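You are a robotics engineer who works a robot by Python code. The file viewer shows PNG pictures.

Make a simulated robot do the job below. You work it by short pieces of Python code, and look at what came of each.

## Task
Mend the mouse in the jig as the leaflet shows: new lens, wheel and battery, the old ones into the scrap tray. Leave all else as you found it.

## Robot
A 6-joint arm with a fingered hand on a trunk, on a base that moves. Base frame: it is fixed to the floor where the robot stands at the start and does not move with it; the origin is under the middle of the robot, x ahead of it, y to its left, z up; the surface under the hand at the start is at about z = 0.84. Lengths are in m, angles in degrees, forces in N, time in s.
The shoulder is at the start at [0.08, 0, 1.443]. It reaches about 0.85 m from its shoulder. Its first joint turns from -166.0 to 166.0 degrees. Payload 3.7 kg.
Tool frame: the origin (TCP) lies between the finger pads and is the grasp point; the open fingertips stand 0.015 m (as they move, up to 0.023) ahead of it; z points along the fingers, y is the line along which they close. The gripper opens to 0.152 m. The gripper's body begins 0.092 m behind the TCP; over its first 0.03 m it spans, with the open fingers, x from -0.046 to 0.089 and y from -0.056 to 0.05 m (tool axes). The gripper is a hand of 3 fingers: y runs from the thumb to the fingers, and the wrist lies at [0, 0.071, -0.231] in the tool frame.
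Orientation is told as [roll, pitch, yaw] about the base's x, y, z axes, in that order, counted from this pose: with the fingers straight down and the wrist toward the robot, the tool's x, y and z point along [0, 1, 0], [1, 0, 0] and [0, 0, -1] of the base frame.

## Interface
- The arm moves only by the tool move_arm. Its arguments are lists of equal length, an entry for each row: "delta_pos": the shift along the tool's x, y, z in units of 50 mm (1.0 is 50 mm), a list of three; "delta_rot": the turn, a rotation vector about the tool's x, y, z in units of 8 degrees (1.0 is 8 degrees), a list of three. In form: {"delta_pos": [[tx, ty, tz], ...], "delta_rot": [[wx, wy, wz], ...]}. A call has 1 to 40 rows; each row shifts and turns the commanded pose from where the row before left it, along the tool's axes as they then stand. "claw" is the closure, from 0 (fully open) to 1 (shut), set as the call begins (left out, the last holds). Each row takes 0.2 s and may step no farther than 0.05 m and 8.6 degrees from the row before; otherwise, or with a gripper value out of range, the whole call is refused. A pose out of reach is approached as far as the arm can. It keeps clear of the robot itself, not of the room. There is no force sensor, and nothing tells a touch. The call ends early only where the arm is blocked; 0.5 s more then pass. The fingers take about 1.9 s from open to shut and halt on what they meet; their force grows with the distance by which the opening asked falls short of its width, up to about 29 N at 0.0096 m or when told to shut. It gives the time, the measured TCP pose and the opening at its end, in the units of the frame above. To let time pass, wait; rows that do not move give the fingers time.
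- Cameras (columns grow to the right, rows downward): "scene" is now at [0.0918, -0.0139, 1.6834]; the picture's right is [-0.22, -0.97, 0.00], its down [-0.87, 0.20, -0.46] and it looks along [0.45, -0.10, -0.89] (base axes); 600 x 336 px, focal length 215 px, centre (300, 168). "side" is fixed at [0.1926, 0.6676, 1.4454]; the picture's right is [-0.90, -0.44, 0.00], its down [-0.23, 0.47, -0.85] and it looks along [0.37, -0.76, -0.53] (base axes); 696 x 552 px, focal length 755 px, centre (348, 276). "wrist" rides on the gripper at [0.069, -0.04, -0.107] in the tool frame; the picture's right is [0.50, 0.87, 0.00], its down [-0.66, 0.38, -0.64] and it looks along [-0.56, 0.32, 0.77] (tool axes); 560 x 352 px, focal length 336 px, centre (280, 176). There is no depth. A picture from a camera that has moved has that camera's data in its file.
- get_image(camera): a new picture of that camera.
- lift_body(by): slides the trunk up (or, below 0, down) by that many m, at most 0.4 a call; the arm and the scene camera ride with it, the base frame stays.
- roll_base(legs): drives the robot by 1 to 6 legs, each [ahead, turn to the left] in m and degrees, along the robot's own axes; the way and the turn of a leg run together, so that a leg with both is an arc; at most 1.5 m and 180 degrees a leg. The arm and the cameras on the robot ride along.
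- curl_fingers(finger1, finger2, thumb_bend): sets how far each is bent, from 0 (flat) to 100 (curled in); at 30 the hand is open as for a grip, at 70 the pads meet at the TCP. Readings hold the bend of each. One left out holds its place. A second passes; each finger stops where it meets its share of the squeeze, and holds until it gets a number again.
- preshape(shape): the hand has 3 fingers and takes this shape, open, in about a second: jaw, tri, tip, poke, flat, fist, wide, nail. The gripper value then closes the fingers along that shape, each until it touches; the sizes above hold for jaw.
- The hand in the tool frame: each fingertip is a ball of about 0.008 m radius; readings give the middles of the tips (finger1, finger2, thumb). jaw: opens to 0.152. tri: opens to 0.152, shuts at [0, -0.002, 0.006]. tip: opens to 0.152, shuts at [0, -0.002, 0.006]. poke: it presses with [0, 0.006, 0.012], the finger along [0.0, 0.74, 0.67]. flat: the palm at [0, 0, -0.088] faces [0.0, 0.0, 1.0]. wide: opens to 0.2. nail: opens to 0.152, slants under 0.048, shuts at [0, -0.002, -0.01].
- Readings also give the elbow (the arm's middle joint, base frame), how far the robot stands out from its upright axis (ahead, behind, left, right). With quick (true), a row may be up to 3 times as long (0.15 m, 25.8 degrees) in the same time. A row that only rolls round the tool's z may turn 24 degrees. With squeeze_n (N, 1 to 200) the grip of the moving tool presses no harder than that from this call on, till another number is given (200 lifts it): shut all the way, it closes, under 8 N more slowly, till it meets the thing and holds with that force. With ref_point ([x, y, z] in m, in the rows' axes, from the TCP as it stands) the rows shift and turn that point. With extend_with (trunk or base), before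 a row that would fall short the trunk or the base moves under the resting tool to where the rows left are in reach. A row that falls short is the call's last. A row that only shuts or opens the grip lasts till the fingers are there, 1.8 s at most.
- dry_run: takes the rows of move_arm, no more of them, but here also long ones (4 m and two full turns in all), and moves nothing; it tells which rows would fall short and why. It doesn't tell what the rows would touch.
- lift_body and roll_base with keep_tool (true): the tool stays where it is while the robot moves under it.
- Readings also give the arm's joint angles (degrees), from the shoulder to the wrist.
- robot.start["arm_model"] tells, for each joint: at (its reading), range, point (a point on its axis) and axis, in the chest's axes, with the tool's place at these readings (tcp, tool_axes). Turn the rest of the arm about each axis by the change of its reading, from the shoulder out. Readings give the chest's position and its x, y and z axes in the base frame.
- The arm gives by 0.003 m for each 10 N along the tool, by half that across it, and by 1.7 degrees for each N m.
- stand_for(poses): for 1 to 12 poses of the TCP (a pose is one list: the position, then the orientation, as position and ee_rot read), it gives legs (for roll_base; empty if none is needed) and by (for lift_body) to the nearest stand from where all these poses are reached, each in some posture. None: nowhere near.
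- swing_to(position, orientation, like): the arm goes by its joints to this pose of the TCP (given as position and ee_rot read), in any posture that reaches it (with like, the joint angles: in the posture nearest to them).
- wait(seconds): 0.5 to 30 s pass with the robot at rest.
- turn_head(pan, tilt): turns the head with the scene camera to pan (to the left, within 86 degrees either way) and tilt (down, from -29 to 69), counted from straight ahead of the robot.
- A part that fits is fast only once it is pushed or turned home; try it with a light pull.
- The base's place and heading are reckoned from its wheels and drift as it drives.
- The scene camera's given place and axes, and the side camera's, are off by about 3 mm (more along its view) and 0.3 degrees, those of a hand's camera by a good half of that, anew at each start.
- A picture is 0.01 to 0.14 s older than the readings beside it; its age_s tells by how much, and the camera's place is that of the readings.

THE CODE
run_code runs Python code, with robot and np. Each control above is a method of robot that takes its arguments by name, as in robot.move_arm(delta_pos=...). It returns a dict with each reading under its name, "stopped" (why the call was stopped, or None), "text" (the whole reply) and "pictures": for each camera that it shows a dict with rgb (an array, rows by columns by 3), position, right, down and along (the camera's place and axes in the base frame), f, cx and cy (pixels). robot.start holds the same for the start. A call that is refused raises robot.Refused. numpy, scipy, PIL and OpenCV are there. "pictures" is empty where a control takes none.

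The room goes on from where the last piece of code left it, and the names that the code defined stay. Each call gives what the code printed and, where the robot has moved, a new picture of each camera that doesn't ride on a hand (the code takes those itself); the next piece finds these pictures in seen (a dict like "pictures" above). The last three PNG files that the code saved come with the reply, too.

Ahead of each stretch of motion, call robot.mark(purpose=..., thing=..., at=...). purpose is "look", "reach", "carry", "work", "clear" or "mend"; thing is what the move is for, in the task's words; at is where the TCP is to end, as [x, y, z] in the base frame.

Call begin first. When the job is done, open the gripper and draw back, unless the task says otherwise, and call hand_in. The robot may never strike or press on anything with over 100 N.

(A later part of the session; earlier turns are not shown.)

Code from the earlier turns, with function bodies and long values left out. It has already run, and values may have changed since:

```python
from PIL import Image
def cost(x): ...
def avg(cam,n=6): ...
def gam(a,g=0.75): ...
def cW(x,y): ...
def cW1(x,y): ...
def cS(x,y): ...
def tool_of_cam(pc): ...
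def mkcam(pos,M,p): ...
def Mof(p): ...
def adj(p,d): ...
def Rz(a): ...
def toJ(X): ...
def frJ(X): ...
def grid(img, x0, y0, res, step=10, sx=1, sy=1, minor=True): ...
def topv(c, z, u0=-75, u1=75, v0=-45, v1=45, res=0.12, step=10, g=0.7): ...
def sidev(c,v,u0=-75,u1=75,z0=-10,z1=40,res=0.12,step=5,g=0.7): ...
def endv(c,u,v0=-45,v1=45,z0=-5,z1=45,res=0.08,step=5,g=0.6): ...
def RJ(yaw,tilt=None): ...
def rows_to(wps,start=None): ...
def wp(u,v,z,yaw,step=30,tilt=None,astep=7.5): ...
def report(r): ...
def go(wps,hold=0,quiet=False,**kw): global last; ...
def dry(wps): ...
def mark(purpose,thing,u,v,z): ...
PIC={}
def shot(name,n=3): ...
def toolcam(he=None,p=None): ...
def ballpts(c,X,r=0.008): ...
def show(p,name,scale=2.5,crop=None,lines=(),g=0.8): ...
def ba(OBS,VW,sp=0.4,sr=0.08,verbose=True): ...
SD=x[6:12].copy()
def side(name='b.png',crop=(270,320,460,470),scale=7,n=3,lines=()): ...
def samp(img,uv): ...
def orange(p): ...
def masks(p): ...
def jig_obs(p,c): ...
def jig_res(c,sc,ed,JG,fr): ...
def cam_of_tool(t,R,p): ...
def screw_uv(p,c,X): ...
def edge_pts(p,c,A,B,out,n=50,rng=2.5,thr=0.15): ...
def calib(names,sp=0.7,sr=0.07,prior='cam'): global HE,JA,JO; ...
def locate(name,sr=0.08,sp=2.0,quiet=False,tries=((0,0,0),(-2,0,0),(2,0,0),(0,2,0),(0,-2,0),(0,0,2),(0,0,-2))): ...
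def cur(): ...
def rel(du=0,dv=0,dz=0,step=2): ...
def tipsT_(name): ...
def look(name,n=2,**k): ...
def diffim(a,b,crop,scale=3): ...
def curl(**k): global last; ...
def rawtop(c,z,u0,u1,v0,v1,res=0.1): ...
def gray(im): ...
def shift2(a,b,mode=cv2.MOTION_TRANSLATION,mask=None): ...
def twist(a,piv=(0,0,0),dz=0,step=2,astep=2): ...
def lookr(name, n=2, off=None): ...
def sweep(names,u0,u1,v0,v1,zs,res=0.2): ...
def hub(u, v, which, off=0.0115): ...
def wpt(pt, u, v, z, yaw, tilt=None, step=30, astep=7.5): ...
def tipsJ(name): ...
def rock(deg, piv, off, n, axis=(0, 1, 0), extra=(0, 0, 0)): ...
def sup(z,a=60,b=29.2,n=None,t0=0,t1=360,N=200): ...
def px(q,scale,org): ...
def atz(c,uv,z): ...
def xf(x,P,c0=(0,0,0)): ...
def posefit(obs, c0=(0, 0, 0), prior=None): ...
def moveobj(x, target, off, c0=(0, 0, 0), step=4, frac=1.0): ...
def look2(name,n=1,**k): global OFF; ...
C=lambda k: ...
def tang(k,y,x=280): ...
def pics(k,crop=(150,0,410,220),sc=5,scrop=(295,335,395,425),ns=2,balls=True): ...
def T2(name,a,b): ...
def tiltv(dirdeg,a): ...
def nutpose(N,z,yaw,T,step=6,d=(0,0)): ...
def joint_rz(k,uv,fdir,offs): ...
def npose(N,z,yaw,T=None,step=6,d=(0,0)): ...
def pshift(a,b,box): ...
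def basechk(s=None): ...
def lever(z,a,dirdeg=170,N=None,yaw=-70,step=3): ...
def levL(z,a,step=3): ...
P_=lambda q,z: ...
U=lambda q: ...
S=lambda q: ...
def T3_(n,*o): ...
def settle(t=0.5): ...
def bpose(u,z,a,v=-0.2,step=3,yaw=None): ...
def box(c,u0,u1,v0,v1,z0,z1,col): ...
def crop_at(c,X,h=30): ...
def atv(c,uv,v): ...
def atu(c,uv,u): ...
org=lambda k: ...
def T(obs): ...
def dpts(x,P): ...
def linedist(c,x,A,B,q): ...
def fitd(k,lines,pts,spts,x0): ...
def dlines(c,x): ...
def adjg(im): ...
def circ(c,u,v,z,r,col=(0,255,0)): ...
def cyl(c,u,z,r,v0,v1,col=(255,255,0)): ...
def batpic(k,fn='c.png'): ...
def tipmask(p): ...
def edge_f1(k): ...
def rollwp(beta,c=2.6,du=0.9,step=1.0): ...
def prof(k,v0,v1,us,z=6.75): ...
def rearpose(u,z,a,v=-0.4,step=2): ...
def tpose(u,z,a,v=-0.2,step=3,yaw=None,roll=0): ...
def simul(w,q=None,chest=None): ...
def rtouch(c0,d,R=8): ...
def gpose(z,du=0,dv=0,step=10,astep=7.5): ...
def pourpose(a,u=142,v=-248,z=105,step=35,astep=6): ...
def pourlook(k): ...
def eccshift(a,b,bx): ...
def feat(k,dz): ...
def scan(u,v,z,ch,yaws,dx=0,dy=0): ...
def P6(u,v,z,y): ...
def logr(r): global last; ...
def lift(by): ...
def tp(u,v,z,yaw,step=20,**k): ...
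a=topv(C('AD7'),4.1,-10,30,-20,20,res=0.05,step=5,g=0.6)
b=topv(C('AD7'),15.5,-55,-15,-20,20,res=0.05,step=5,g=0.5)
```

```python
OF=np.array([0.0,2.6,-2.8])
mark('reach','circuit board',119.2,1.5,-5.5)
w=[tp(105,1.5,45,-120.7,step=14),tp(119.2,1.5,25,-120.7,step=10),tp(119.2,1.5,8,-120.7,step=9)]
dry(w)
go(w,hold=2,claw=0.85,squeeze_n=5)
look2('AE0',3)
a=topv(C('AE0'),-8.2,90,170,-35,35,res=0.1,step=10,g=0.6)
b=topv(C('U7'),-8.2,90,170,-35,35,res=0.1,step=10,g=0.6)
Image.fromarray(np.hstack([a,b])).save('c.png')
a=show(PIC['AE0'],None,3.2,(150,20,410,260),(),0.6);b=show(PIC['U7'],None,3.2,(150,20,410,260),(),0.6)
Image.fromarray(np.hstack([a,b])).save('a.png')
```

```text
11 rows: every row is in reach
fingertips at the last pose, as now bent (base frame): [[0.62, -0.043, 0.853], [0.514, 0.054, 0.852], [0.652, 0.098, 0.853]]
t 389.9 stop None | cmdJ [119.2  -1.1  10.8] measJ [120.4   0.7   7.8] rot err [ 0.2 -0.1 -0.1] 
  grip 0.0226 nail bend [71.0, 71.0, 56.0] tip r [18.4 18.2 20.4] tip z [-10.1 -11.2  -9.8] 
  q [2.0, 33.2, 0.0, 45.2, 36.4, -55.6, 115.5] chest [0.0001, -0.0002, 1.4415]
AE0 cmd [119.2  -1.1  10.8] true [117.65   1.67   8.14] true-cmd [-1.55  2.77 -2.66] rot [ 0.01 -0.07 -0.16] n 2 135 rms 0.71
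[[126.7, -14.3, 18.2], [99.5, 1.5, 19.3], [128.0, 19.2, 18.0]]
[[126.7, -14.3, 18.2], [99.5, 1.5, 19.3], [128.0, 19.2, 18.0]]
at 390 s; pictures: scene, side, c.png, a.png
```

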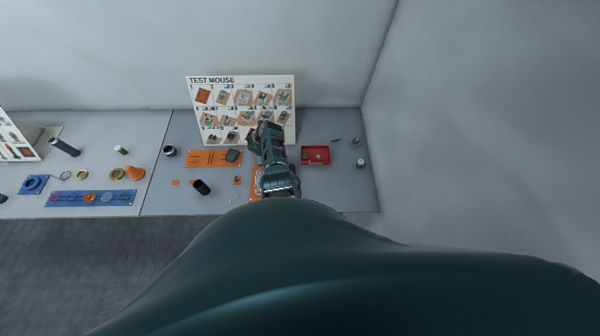

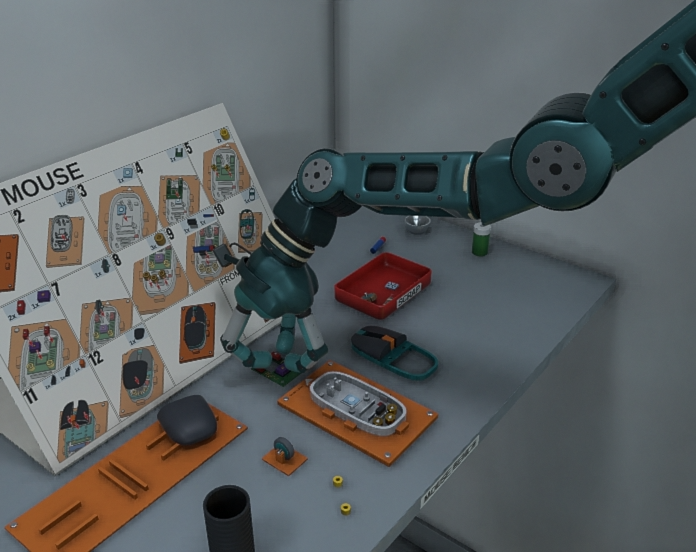

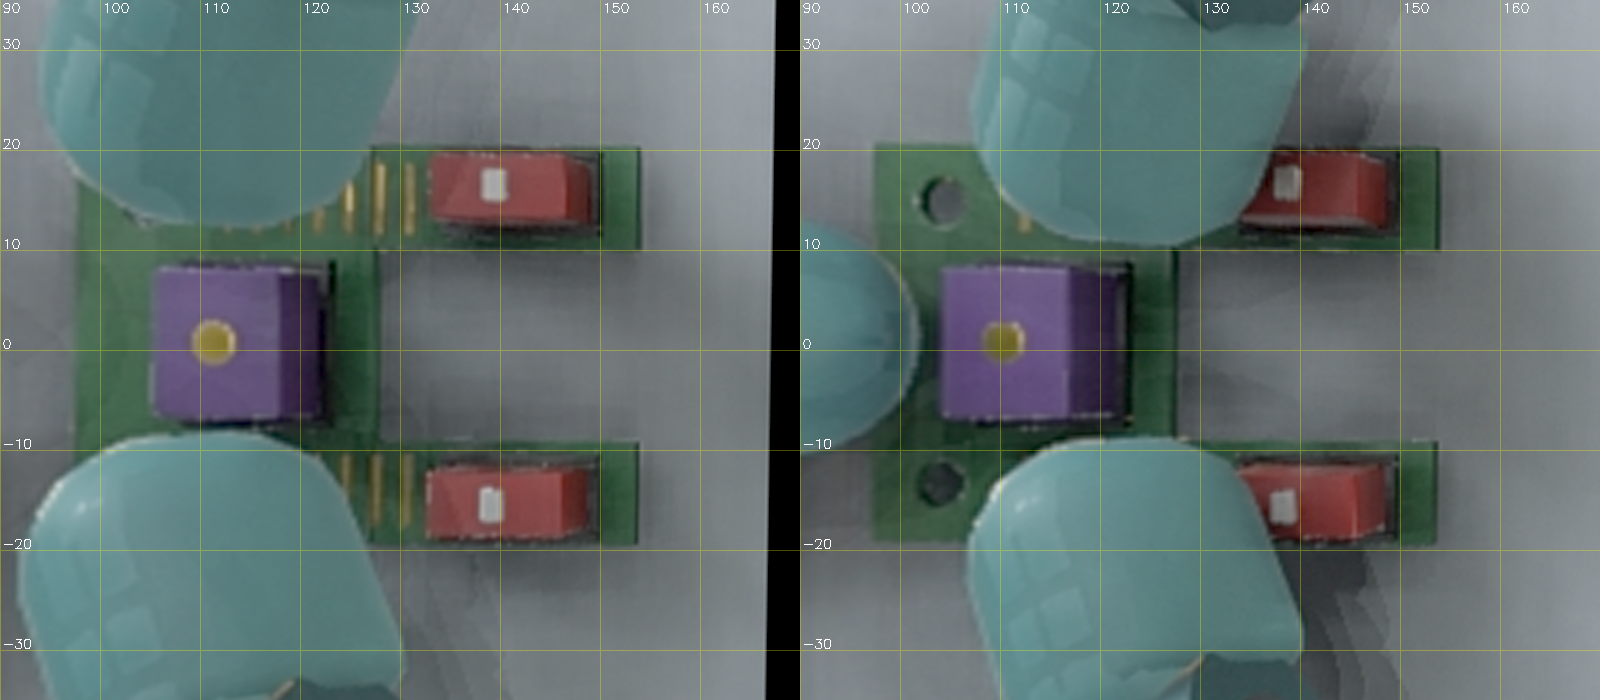

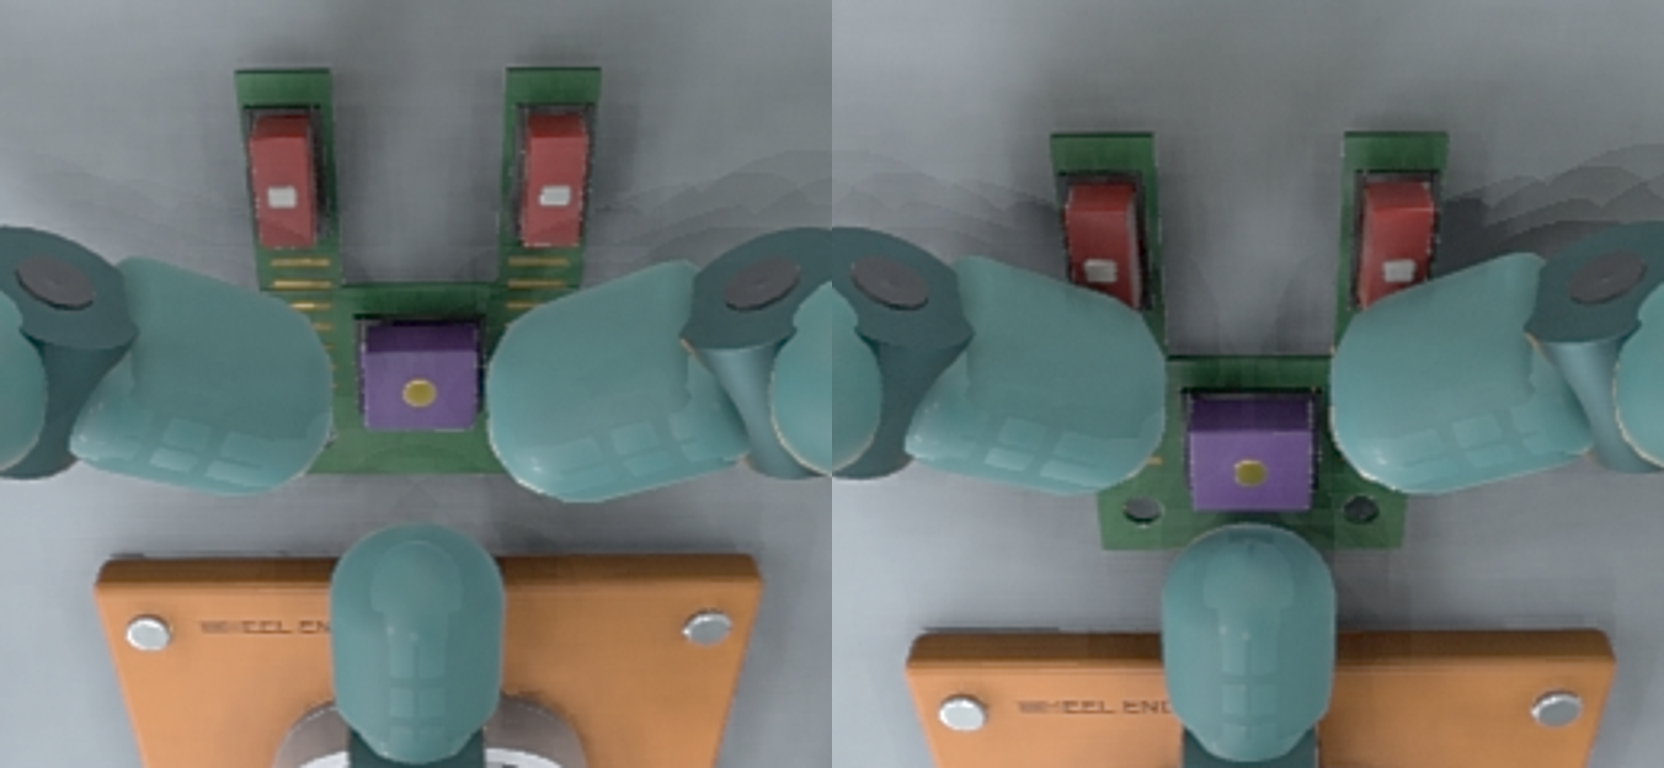

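```python
OF=np.array([-1.2,2.8,-2.7])
go([tp(119.1,1.2,-1,-120.7,step=5),tp(119.1,1.2,-5.9,-120.7,step=3)],hold=1)
look2('AE1',1)
go([],hold=1,claw=1.0,squeeze_n=5)
look2('AE2',1)
mark('carry','circuit board',12,0.9,9.5)
go([tp(119.1,1.2,0,-120.7,step=3)],hold=1)
look2('AE3',2)
a=show(PIC['AE2'],None,3.2,(150,20,410,260),(),0.6);b=show(PIC['AE3'],None,3.2,(150,20,410,260),(),0.6)
Image.fromarray(np.hstack([a,b])).save('a.png')
s=adj(avg('side',2),SD);PIC['sAE3']=s;show(s,'b.png',9,(220,320,340,410),(),0.6)
```

```text
t 391.0 stop None | cmdJ [120.3  -1.6  -3.2] measJ [122.1   0.2  -4.4] rot err [ 0.1 -0.2 -0.1] 
  grip 0.0226 nail bend [70.0, 70.0, 56.0] tip r [20.  19.2 20.4] tip z [-10.2 -10.2  -9.8] 
  q [2.0, 35.8, 0.0, 37.2, 38.9, -51.3, 111.3] chest [0.0001, -0.0002, 1.4415]
AE1 cmd [120.3  -1.6  -3.2] true [119.9    1.68  -5.06] true-cmd [-0.4   3.28 -1.86] rot [ 0.1  -0.09 -0.13] n 2 113 rms 0.94
[[129.4, -15.9, 5.1], [100.7, 1.3, 5.1], [130.3, 19.2, 4.8]]
[[129.4, -15.9, 5.1], [100.7, 1.3, 5.1], [130.3, 19.2, 4.8]]
t 392.3 stop None | cmdJ [120.3  -1.6  -3.2] measJ [121.8   0.2  -4.8] rot err [ 0.2 -0.1 -0.1] 
  grip 0.0109 nail bend [73.0, 72.0, 60.0] tip r [13.4 13.6 13.3] tip z [ -9.3 -10.4 -10. ] 
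  q [2.0, 35.7, 0.0, 37.3, 38.9, -51.3, 111.4] chest [0.0002, -0.0002, 1.4414]
AE2 cmd [120.3  -1.6  -3.2] true [119.66   1.68  -5.31] true-cmd [-0.64  3.28 -2.11] rot [ 0.08 -0.09 -0.13] n 2 113 rms 0.99
[[125.5, -10.4, 4.0], [106.1, 1.7, 5.1], [126.7, 12.9, 4.7]]
[[125.5, -10.4, 4.0], [106.1, 1.7, 5.1], [126.7, 12.9, 4.7]]
t 393.0 stop None | cmdJ [120.3  -1.6   2.7] measJ [121.6   0.6  -0.9] rot err [ 0.1 -0.2 -0. ] 
  grip 0.0108 nail bend [73.0, 72.0, 60.0] tip r [13.4 13.6 13.3] tip z [ -9.3 -10.4 -10. ] 
  q [2.0, 35.0, 0.0, 39.9, 37.9, -52.9, 112.9] chest [0.0, -0.0002, 1.4415]
AE3 cmd [120.3  -1.6   2.7] true [120.23   1.55   0.32] true-cmd [-0.07  3.15 -2.38] rot [ 0.07 -0.11 -0.09] n 2 121 rms 0.89
[[126.0, -10.6, 9.6], [106.6, 1.6, 10.7], [127.3, 12.8, 10.3]]
[[126.0, -10.6, 9.6], [106.6, 1.6, 10.7], [127.3, 12.8, 10.3]]
at 393 s; pictures: scene, side, a.png, b.png
```

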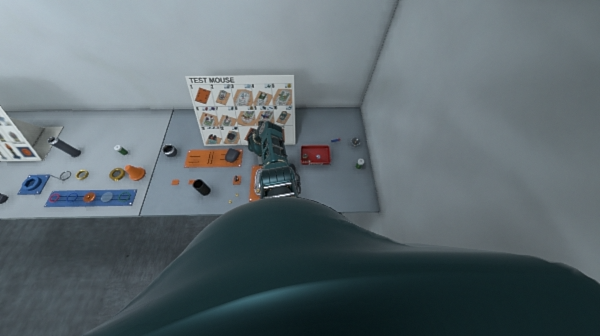

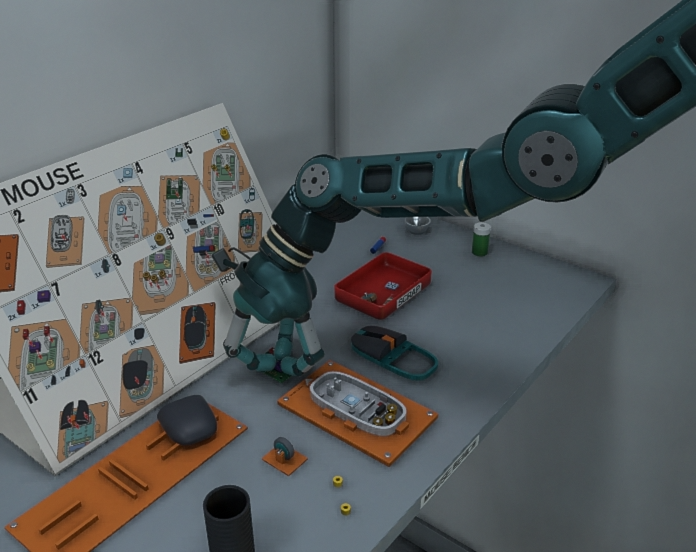

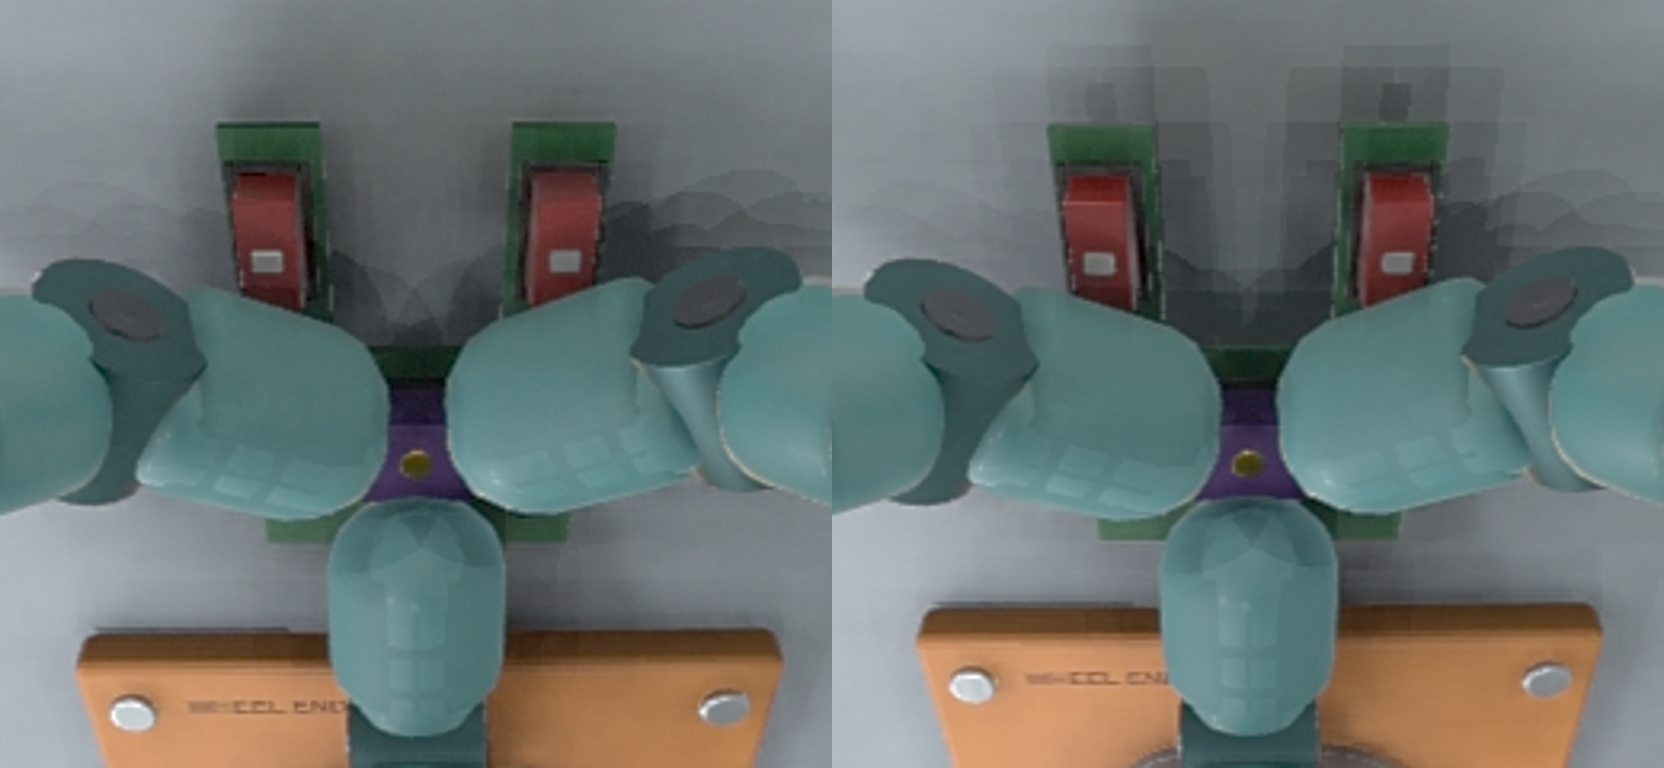

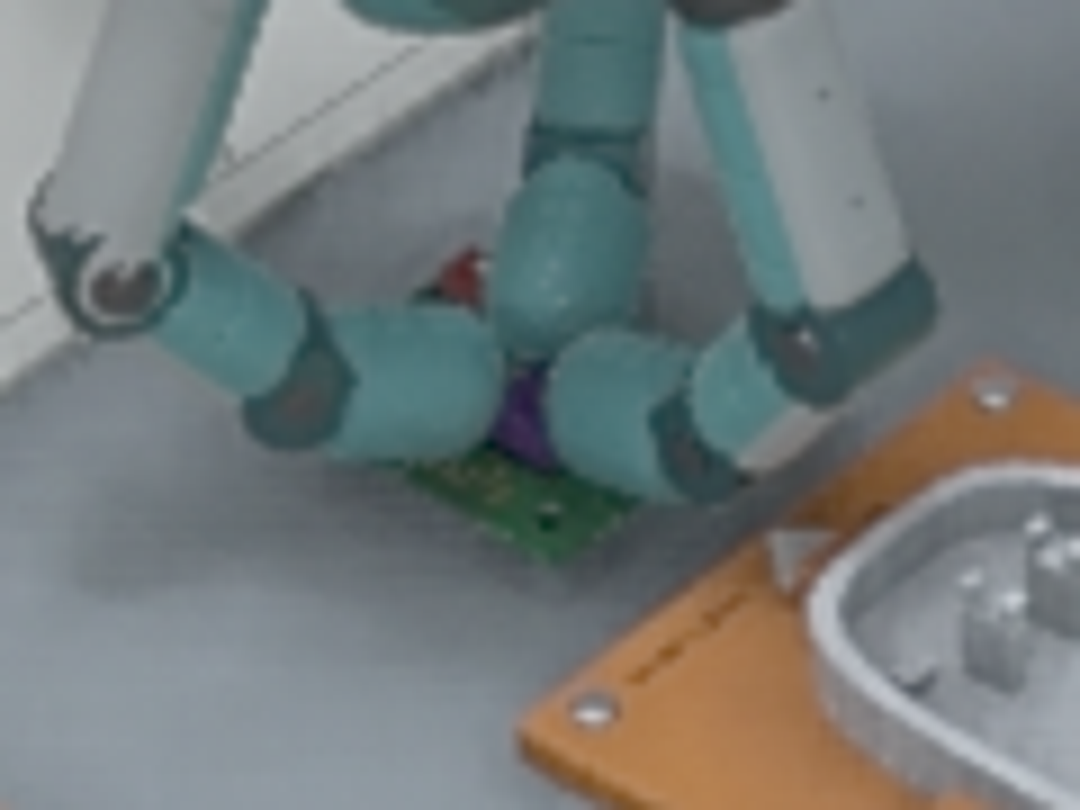

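```python
a=topv(C('AE2'),-8.2,90,160,-25,25,res=0.08,step=5,g=0.55)
b=topv(C('AE1'),-8.2,90,160,-25,25,res=0.08,step=5,g=0.55)
Image.fromarray(np.hstack([a,b])).save('a.png')
ims=[topv(C(k),12,-15,10,-22,22,res=0.06,step=5,g=0.8) for k in ['AD5','AD7','AE0']]
Image.fromarray(np.hstack(ims)).save('b.png')
ims=[topv(C(k),17.5,22,47,-22,22,res=0.06,step=5,g=0.8) for k in ['AD1','AD7','AE0']]
Image.fromarray(np.hstack(ims)).save('c.png')
```

```text
at 393 s; pictures: a.png, b.png, c.png
```

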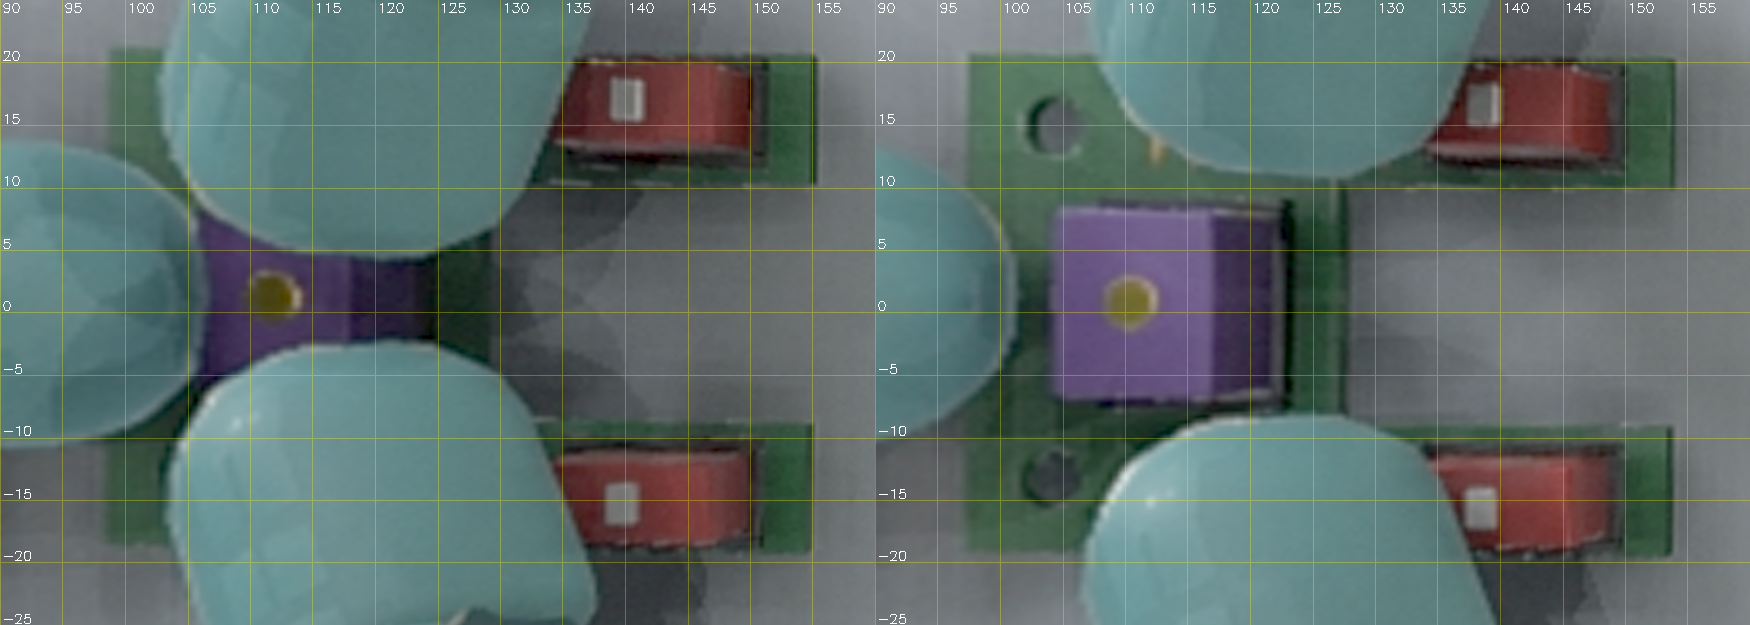

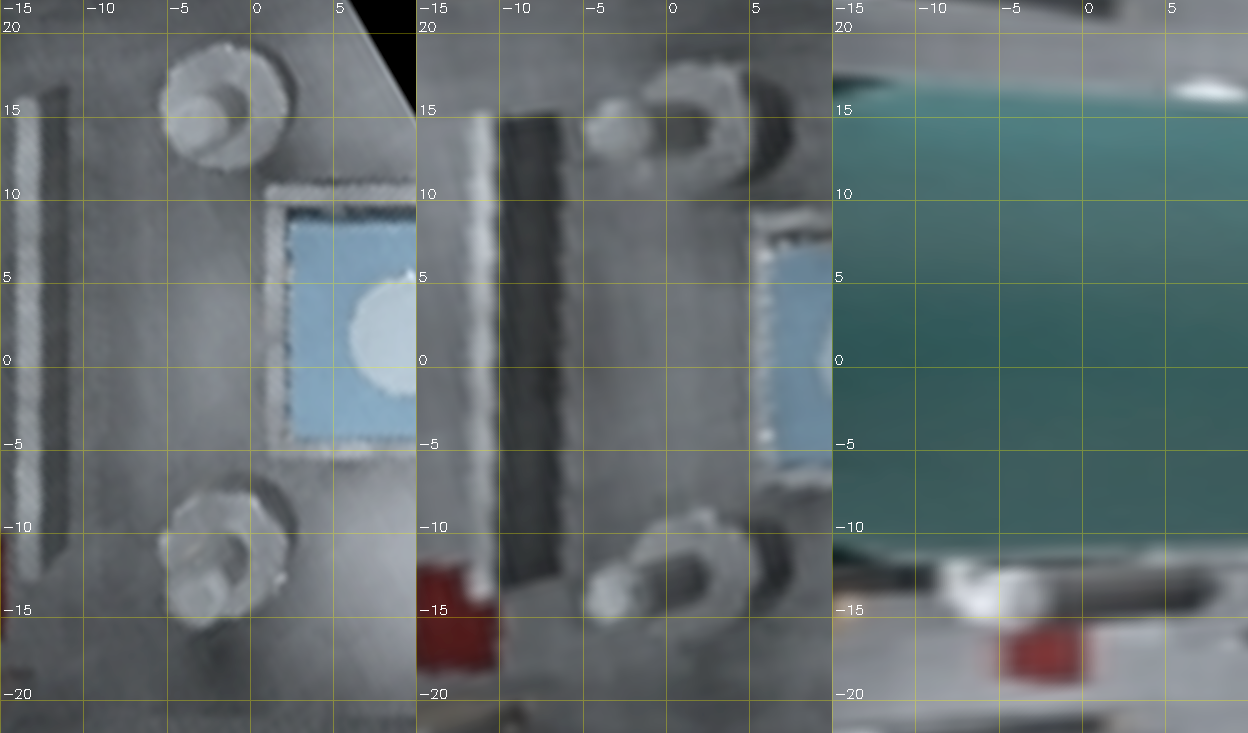

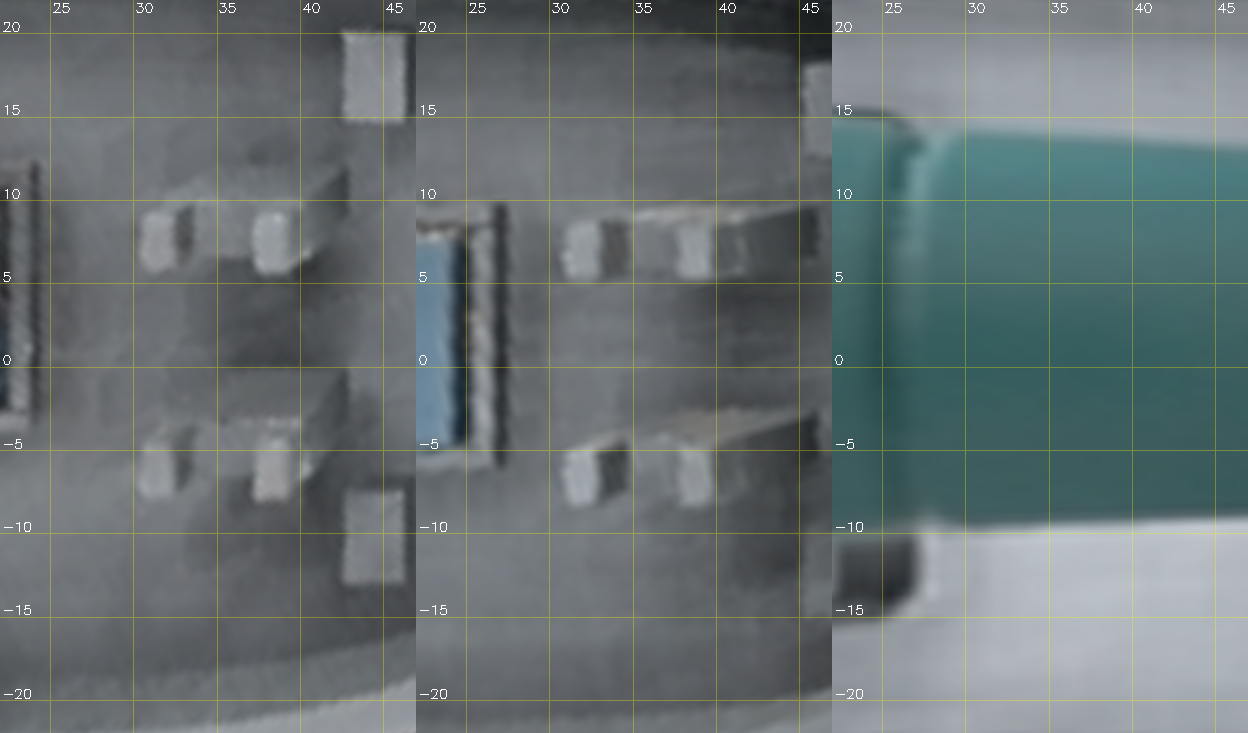

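```python
OF=np.array([-0.4,3.0,-2.6])
YP=-120.05
mark('carry','circuit board',10.9,1.0,10.2)
go([tp(112,1.2,22,-120.5,step=11),tp(95,1.2,30,-120.3,step=20),tp(22,1.0,30,YP,step=25),tp(10.9,1.0,24.5,YP,step=7)],hold=1)
look2('AE4',3)
def pcbview(k,name='a.png'):
    tz=toJ(PIC[k]['tool'][0])[2]
    a=topv(C(k),tz-2.9,-15,55,-25,25,res=0.08,step=5,g=0.55)
    b=topv(C(k),17.5,-15,55,-25,25,res=0.08,step=5,g=0.55)
    Image.fromarray(np.hstack([a,b])).save(name)
pcbview('AE4')
for nm,bx in dict(L=(212,52,256,105),R=(304,52,348,105),sens=(268,140,292,172)).items(): print(nm,eccshift(PIC['AE2'],PIC['AE4'],bx))
s=adj(avg('side',2),SD);PIC['sAE4']=s;show(s,'b.png',9,(290,340,410,440),(),0.6)
```

```text
t 395.4 stop None | cmdJ [11.3 -2.  27.1] measJ [12.5  0.5 24.9] rot err [ 0.2 -0.2 -0.3] 
  grip 0.0108 nail bend [73.0, 72.0, 60.0] tip r [13.4 13.6 13.3] tip z [ -9.3 -10.4 -10. ] 
  q [-0.8, 10.6, 0.0, 85.3, 30.4, -68.9, 128.5] chest [-0.0001, -0.0002, 1.4415]
AE4 cmd [11.3 -2.  27.1] true [12.1   1.36 24.59] true-cmd [ 0.8   3.36 -2.51] rot [ 0.03 -0.1  -0.23] n 0 90 rms 0.34
[[18.0, -10.7, 33.9], [-1.5, 1.3, 35.0], [19.1, 12.7, 34.6]]
[[18.0, -10.7, 33.9], [-1.5, 1.3, 35.0], [19.1, 12.7, 34.6]]
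L (-0.7, 0.5)
R (-0.1, 0.3)
sens (-0.1, -0.1)
at 395 s; pictures: scene, side, a.png, b.png
```

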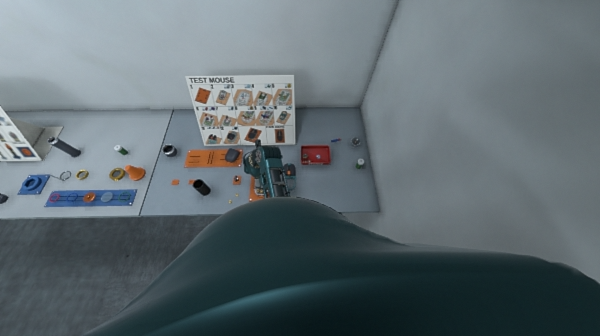

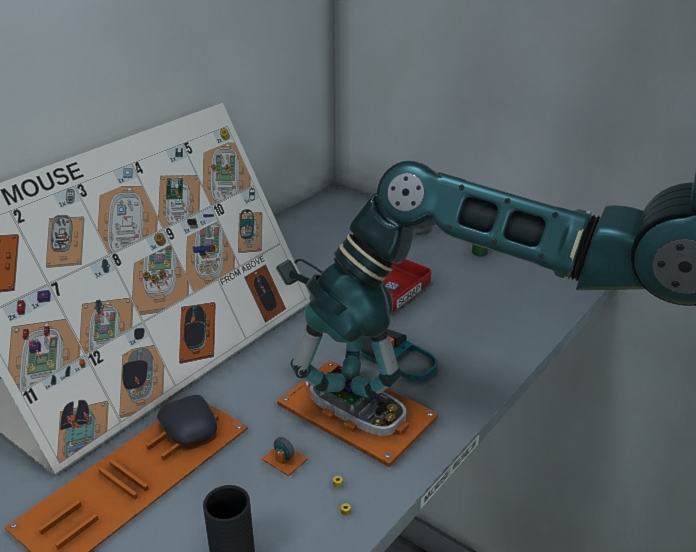

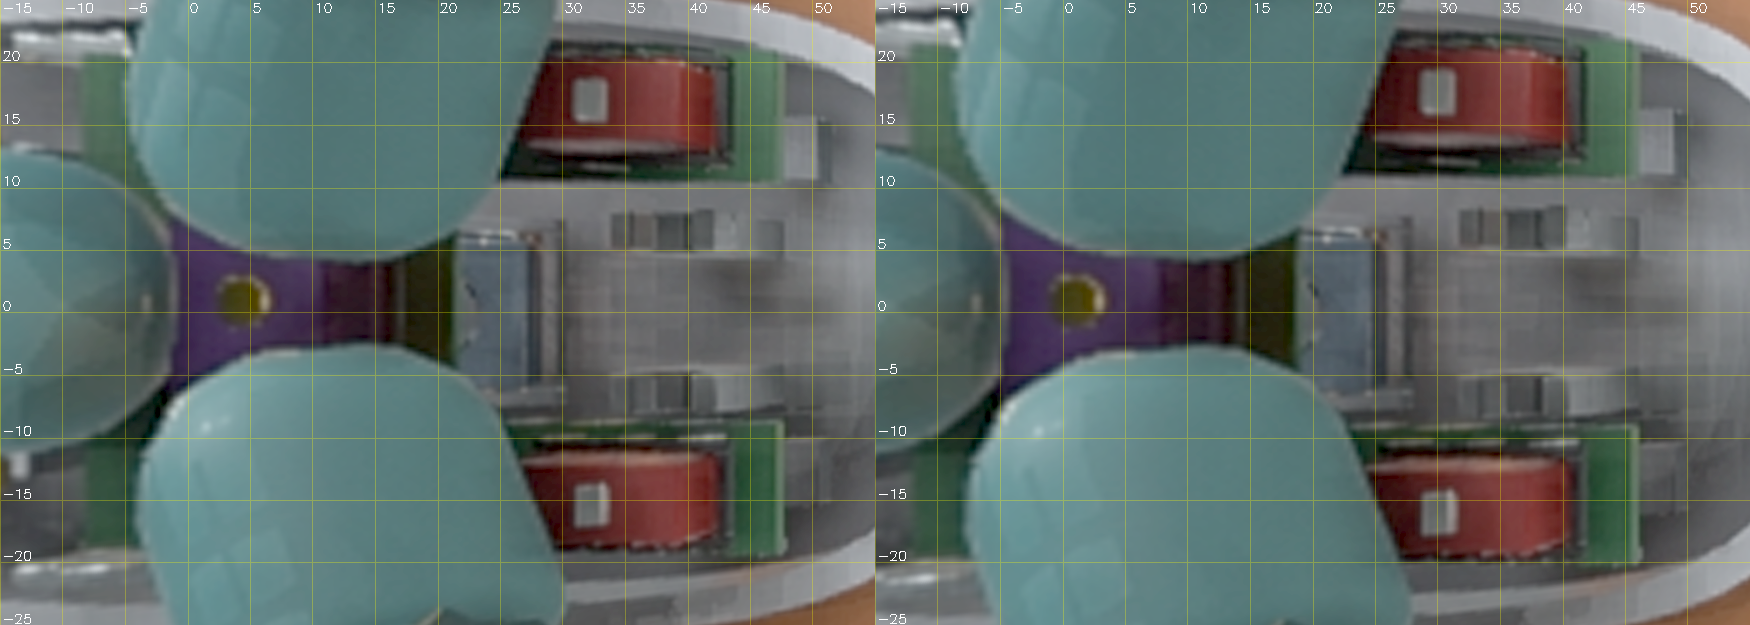

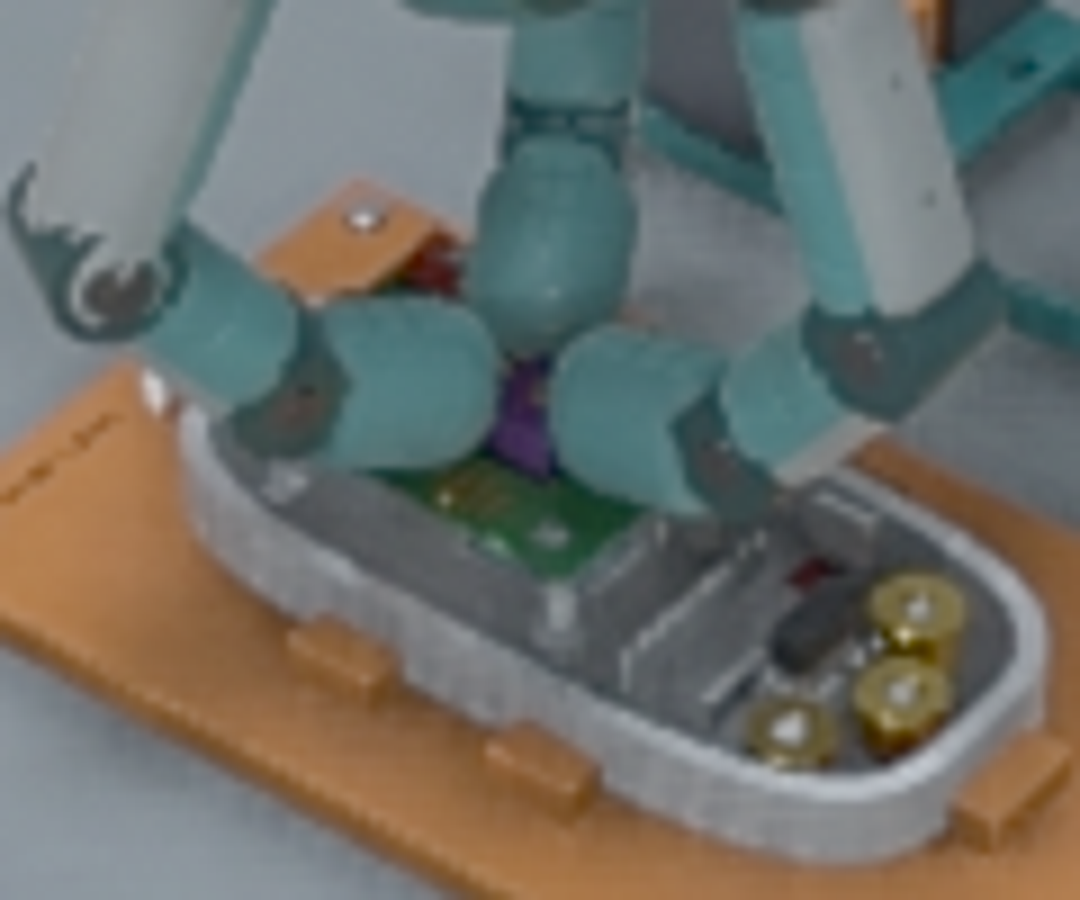

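```python
go([wp(9.85,-2.5,25.5,YP,step=3),wp(9.85,-2.5,20.2,YP,step=3)],hold=1)
look2('AE5',3)
pcbview('AE5')
s=adj(avg('side',3),SD);PIC['sAE5']=s;show(s,'b.png',16,(320,375,385,425),(),0.6)
```

```text
t 396.2 stop None | cmdJ [ 9.9 -2.5 20.2] measJ [10.1  1.3 18.9] rot err [ 0.2 -0.2 -0.3] 
  grip 0.0108 nail bend [73.0, 72.0, 60.0] tip r [13.4 13.6 13.3] tip z [ -9.3 -10.4 -10. ] 
  q [-0.8, 10.4, 0.0, 84.2, 30.7, -67.7, 127.7] chest [0.0003, -0.0002, 1.4415]
AE5 cmd [ 9.9 -2.5 20.2] true [11.18  1.47 17.93] true-cmd [ 1.33  3.97 -2.27] rot [ 0.04 -0.13 -0.23] n 0 92 rms 0.39
[[17.1, -10.6, 27.2], [-2.4, 1.4, 28.3], [18.1, 12.8, 28.0]]
[[17.1, -10.6, 27.2], [-2.4, 1.4, 28.3], [18.1, 12.8, 28.0]]
at 396 s; pictures: scene, side, a.png, b.png
```

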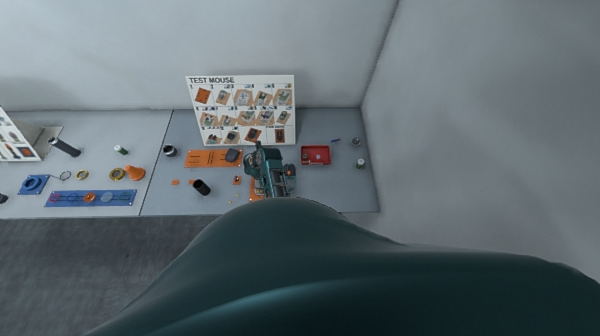

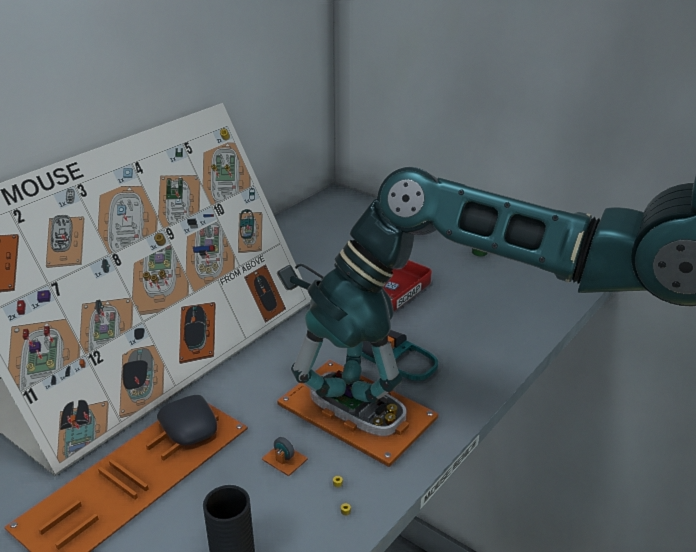

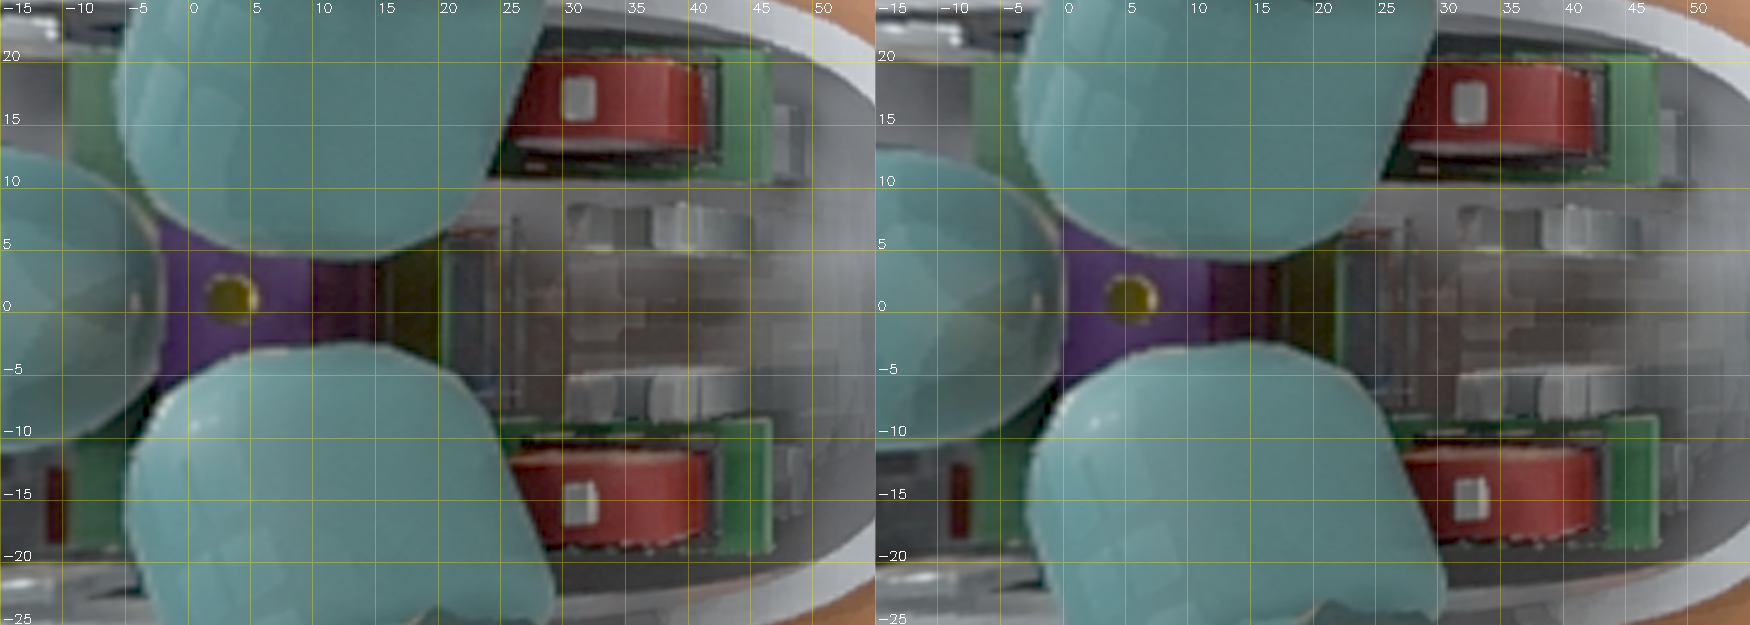

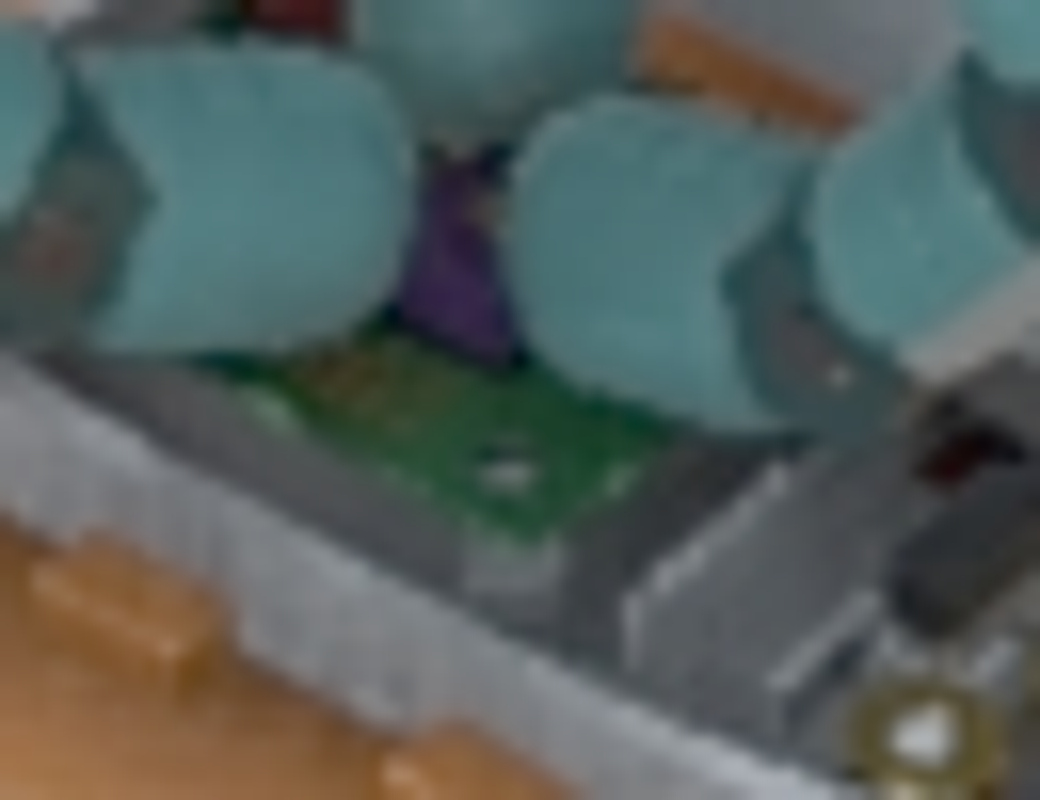

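```python
go([wp(9.1,-3.4,19.7,YP,step=3)],hold=1)
look2('AE6',3)
pcbview('AE6')
```

```text
t 396.7 stop None | cmdJ [ 9.1 -3.4 19.7] measJ [ 9.3  0.4 19.6] rot err [ 0.2 -0.2 -0.3] 
  grip 0.0108 nail bend [73.0, 72.0, 60.0] tip r [13.4 13.6 13.3] tip z [ -9.3 -10.4 -10. ] 
  q [-0.7, 10.2, 0.0, 84.4, 30.7, -67.8, 127.6] chest [0.0001, -0.0002, 1.4415]
AE6 cmd [ 9.1 -3.4 19.7] true [ 9.94  0.44 17.76] true-cmd [ 0.84  3.84 -1.94] rot [ 0.04 -0.13 -0.23] n 0 91 rms 0.37
[[15.9, -11.6, 27.1], [-3.7, 0.4, 28.1], [16.9, 11.8, 27.8]]
[[15.9, -11.6, 27.1], [-3.7, 0.4, 28.1], [16.9, 11.8, 27.8]]
at 397 s; pictures: scene, side, a.png
```

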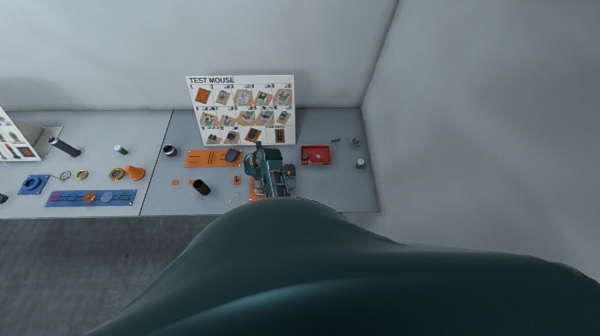

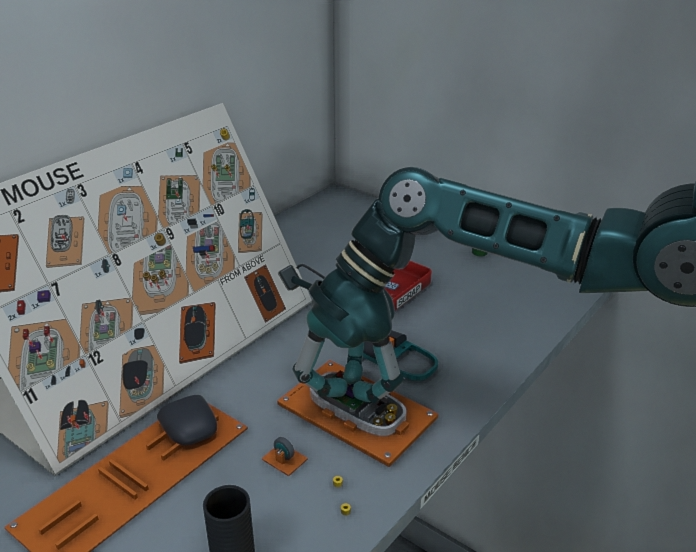

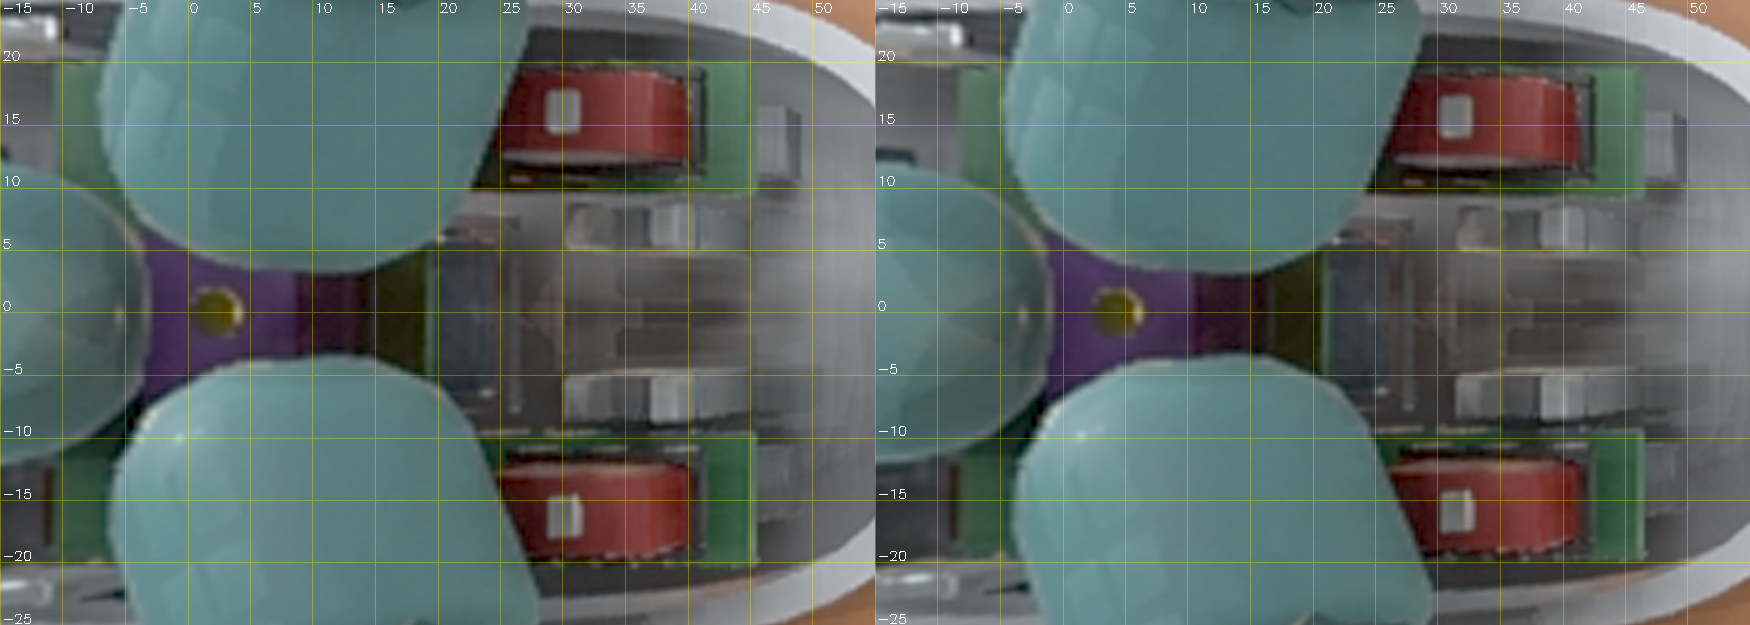

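```python
go([wp(9.3,-3.3,16.2,YP,step=1.5)],hold=1)
look2('AE7',3)
pcbview('AE7')
PB=dict(L=(212,52,256,105),R=(304,52,348,105),sens=(268,140,292,172),rl=(228,176,256,196),rr=(304,176,334,196))
for nm,bx in PB.items(): print(nm,eccshift(PIC['AE6'],PIC['AE7'],bx))
s=adj(avg('side',3),SD);PIC['sAE7']=s;show(s,'b.png',16,(320,375,385,425),(),0.6)
```

```text
t 397.6 stop None | cmdJ [ 9.3 -3.3 16.2] measJ [10.7 -0.9 15.4] rot err [ 0.2 -0.2 -0.3] 
  grip 0.01 nail bend [73.0, 73.0, 60.0] tip r [14.3 14.3 13.2] tip z [ -8.9 -11.2  -9.3] 
  q [-0.7, 10.3, 0.0, 83.5, 30.9, -67.1, 127.2] chest [0.0006, -0.0, 1.4424]
AE7 cmd [ 9.3 -3.3 16.2] true [10.29  0.48 14.86] true-cmd [ 0.99  3.78 -1.34] rot [ 0.02 -0.17 -0.22] n 0 92 rms 0.36
[[16.7, -12.3, 23.8], [-4.0, -0.2, 26.0], [16.4, 12.2, 24.2]]
[[16.7, -12.3, 23.8], [-4.0, -0.2, 26.0], [16.4, 12.2, 24.2]]
L (0.5, -5.0)
R (1.0, -1.7)
sens (0.0, -1.9)
rl (0.1, -2.0)
rr (-0.1, -0.4)
at 398 s; pictures: scene, side, a.png, b.png
```

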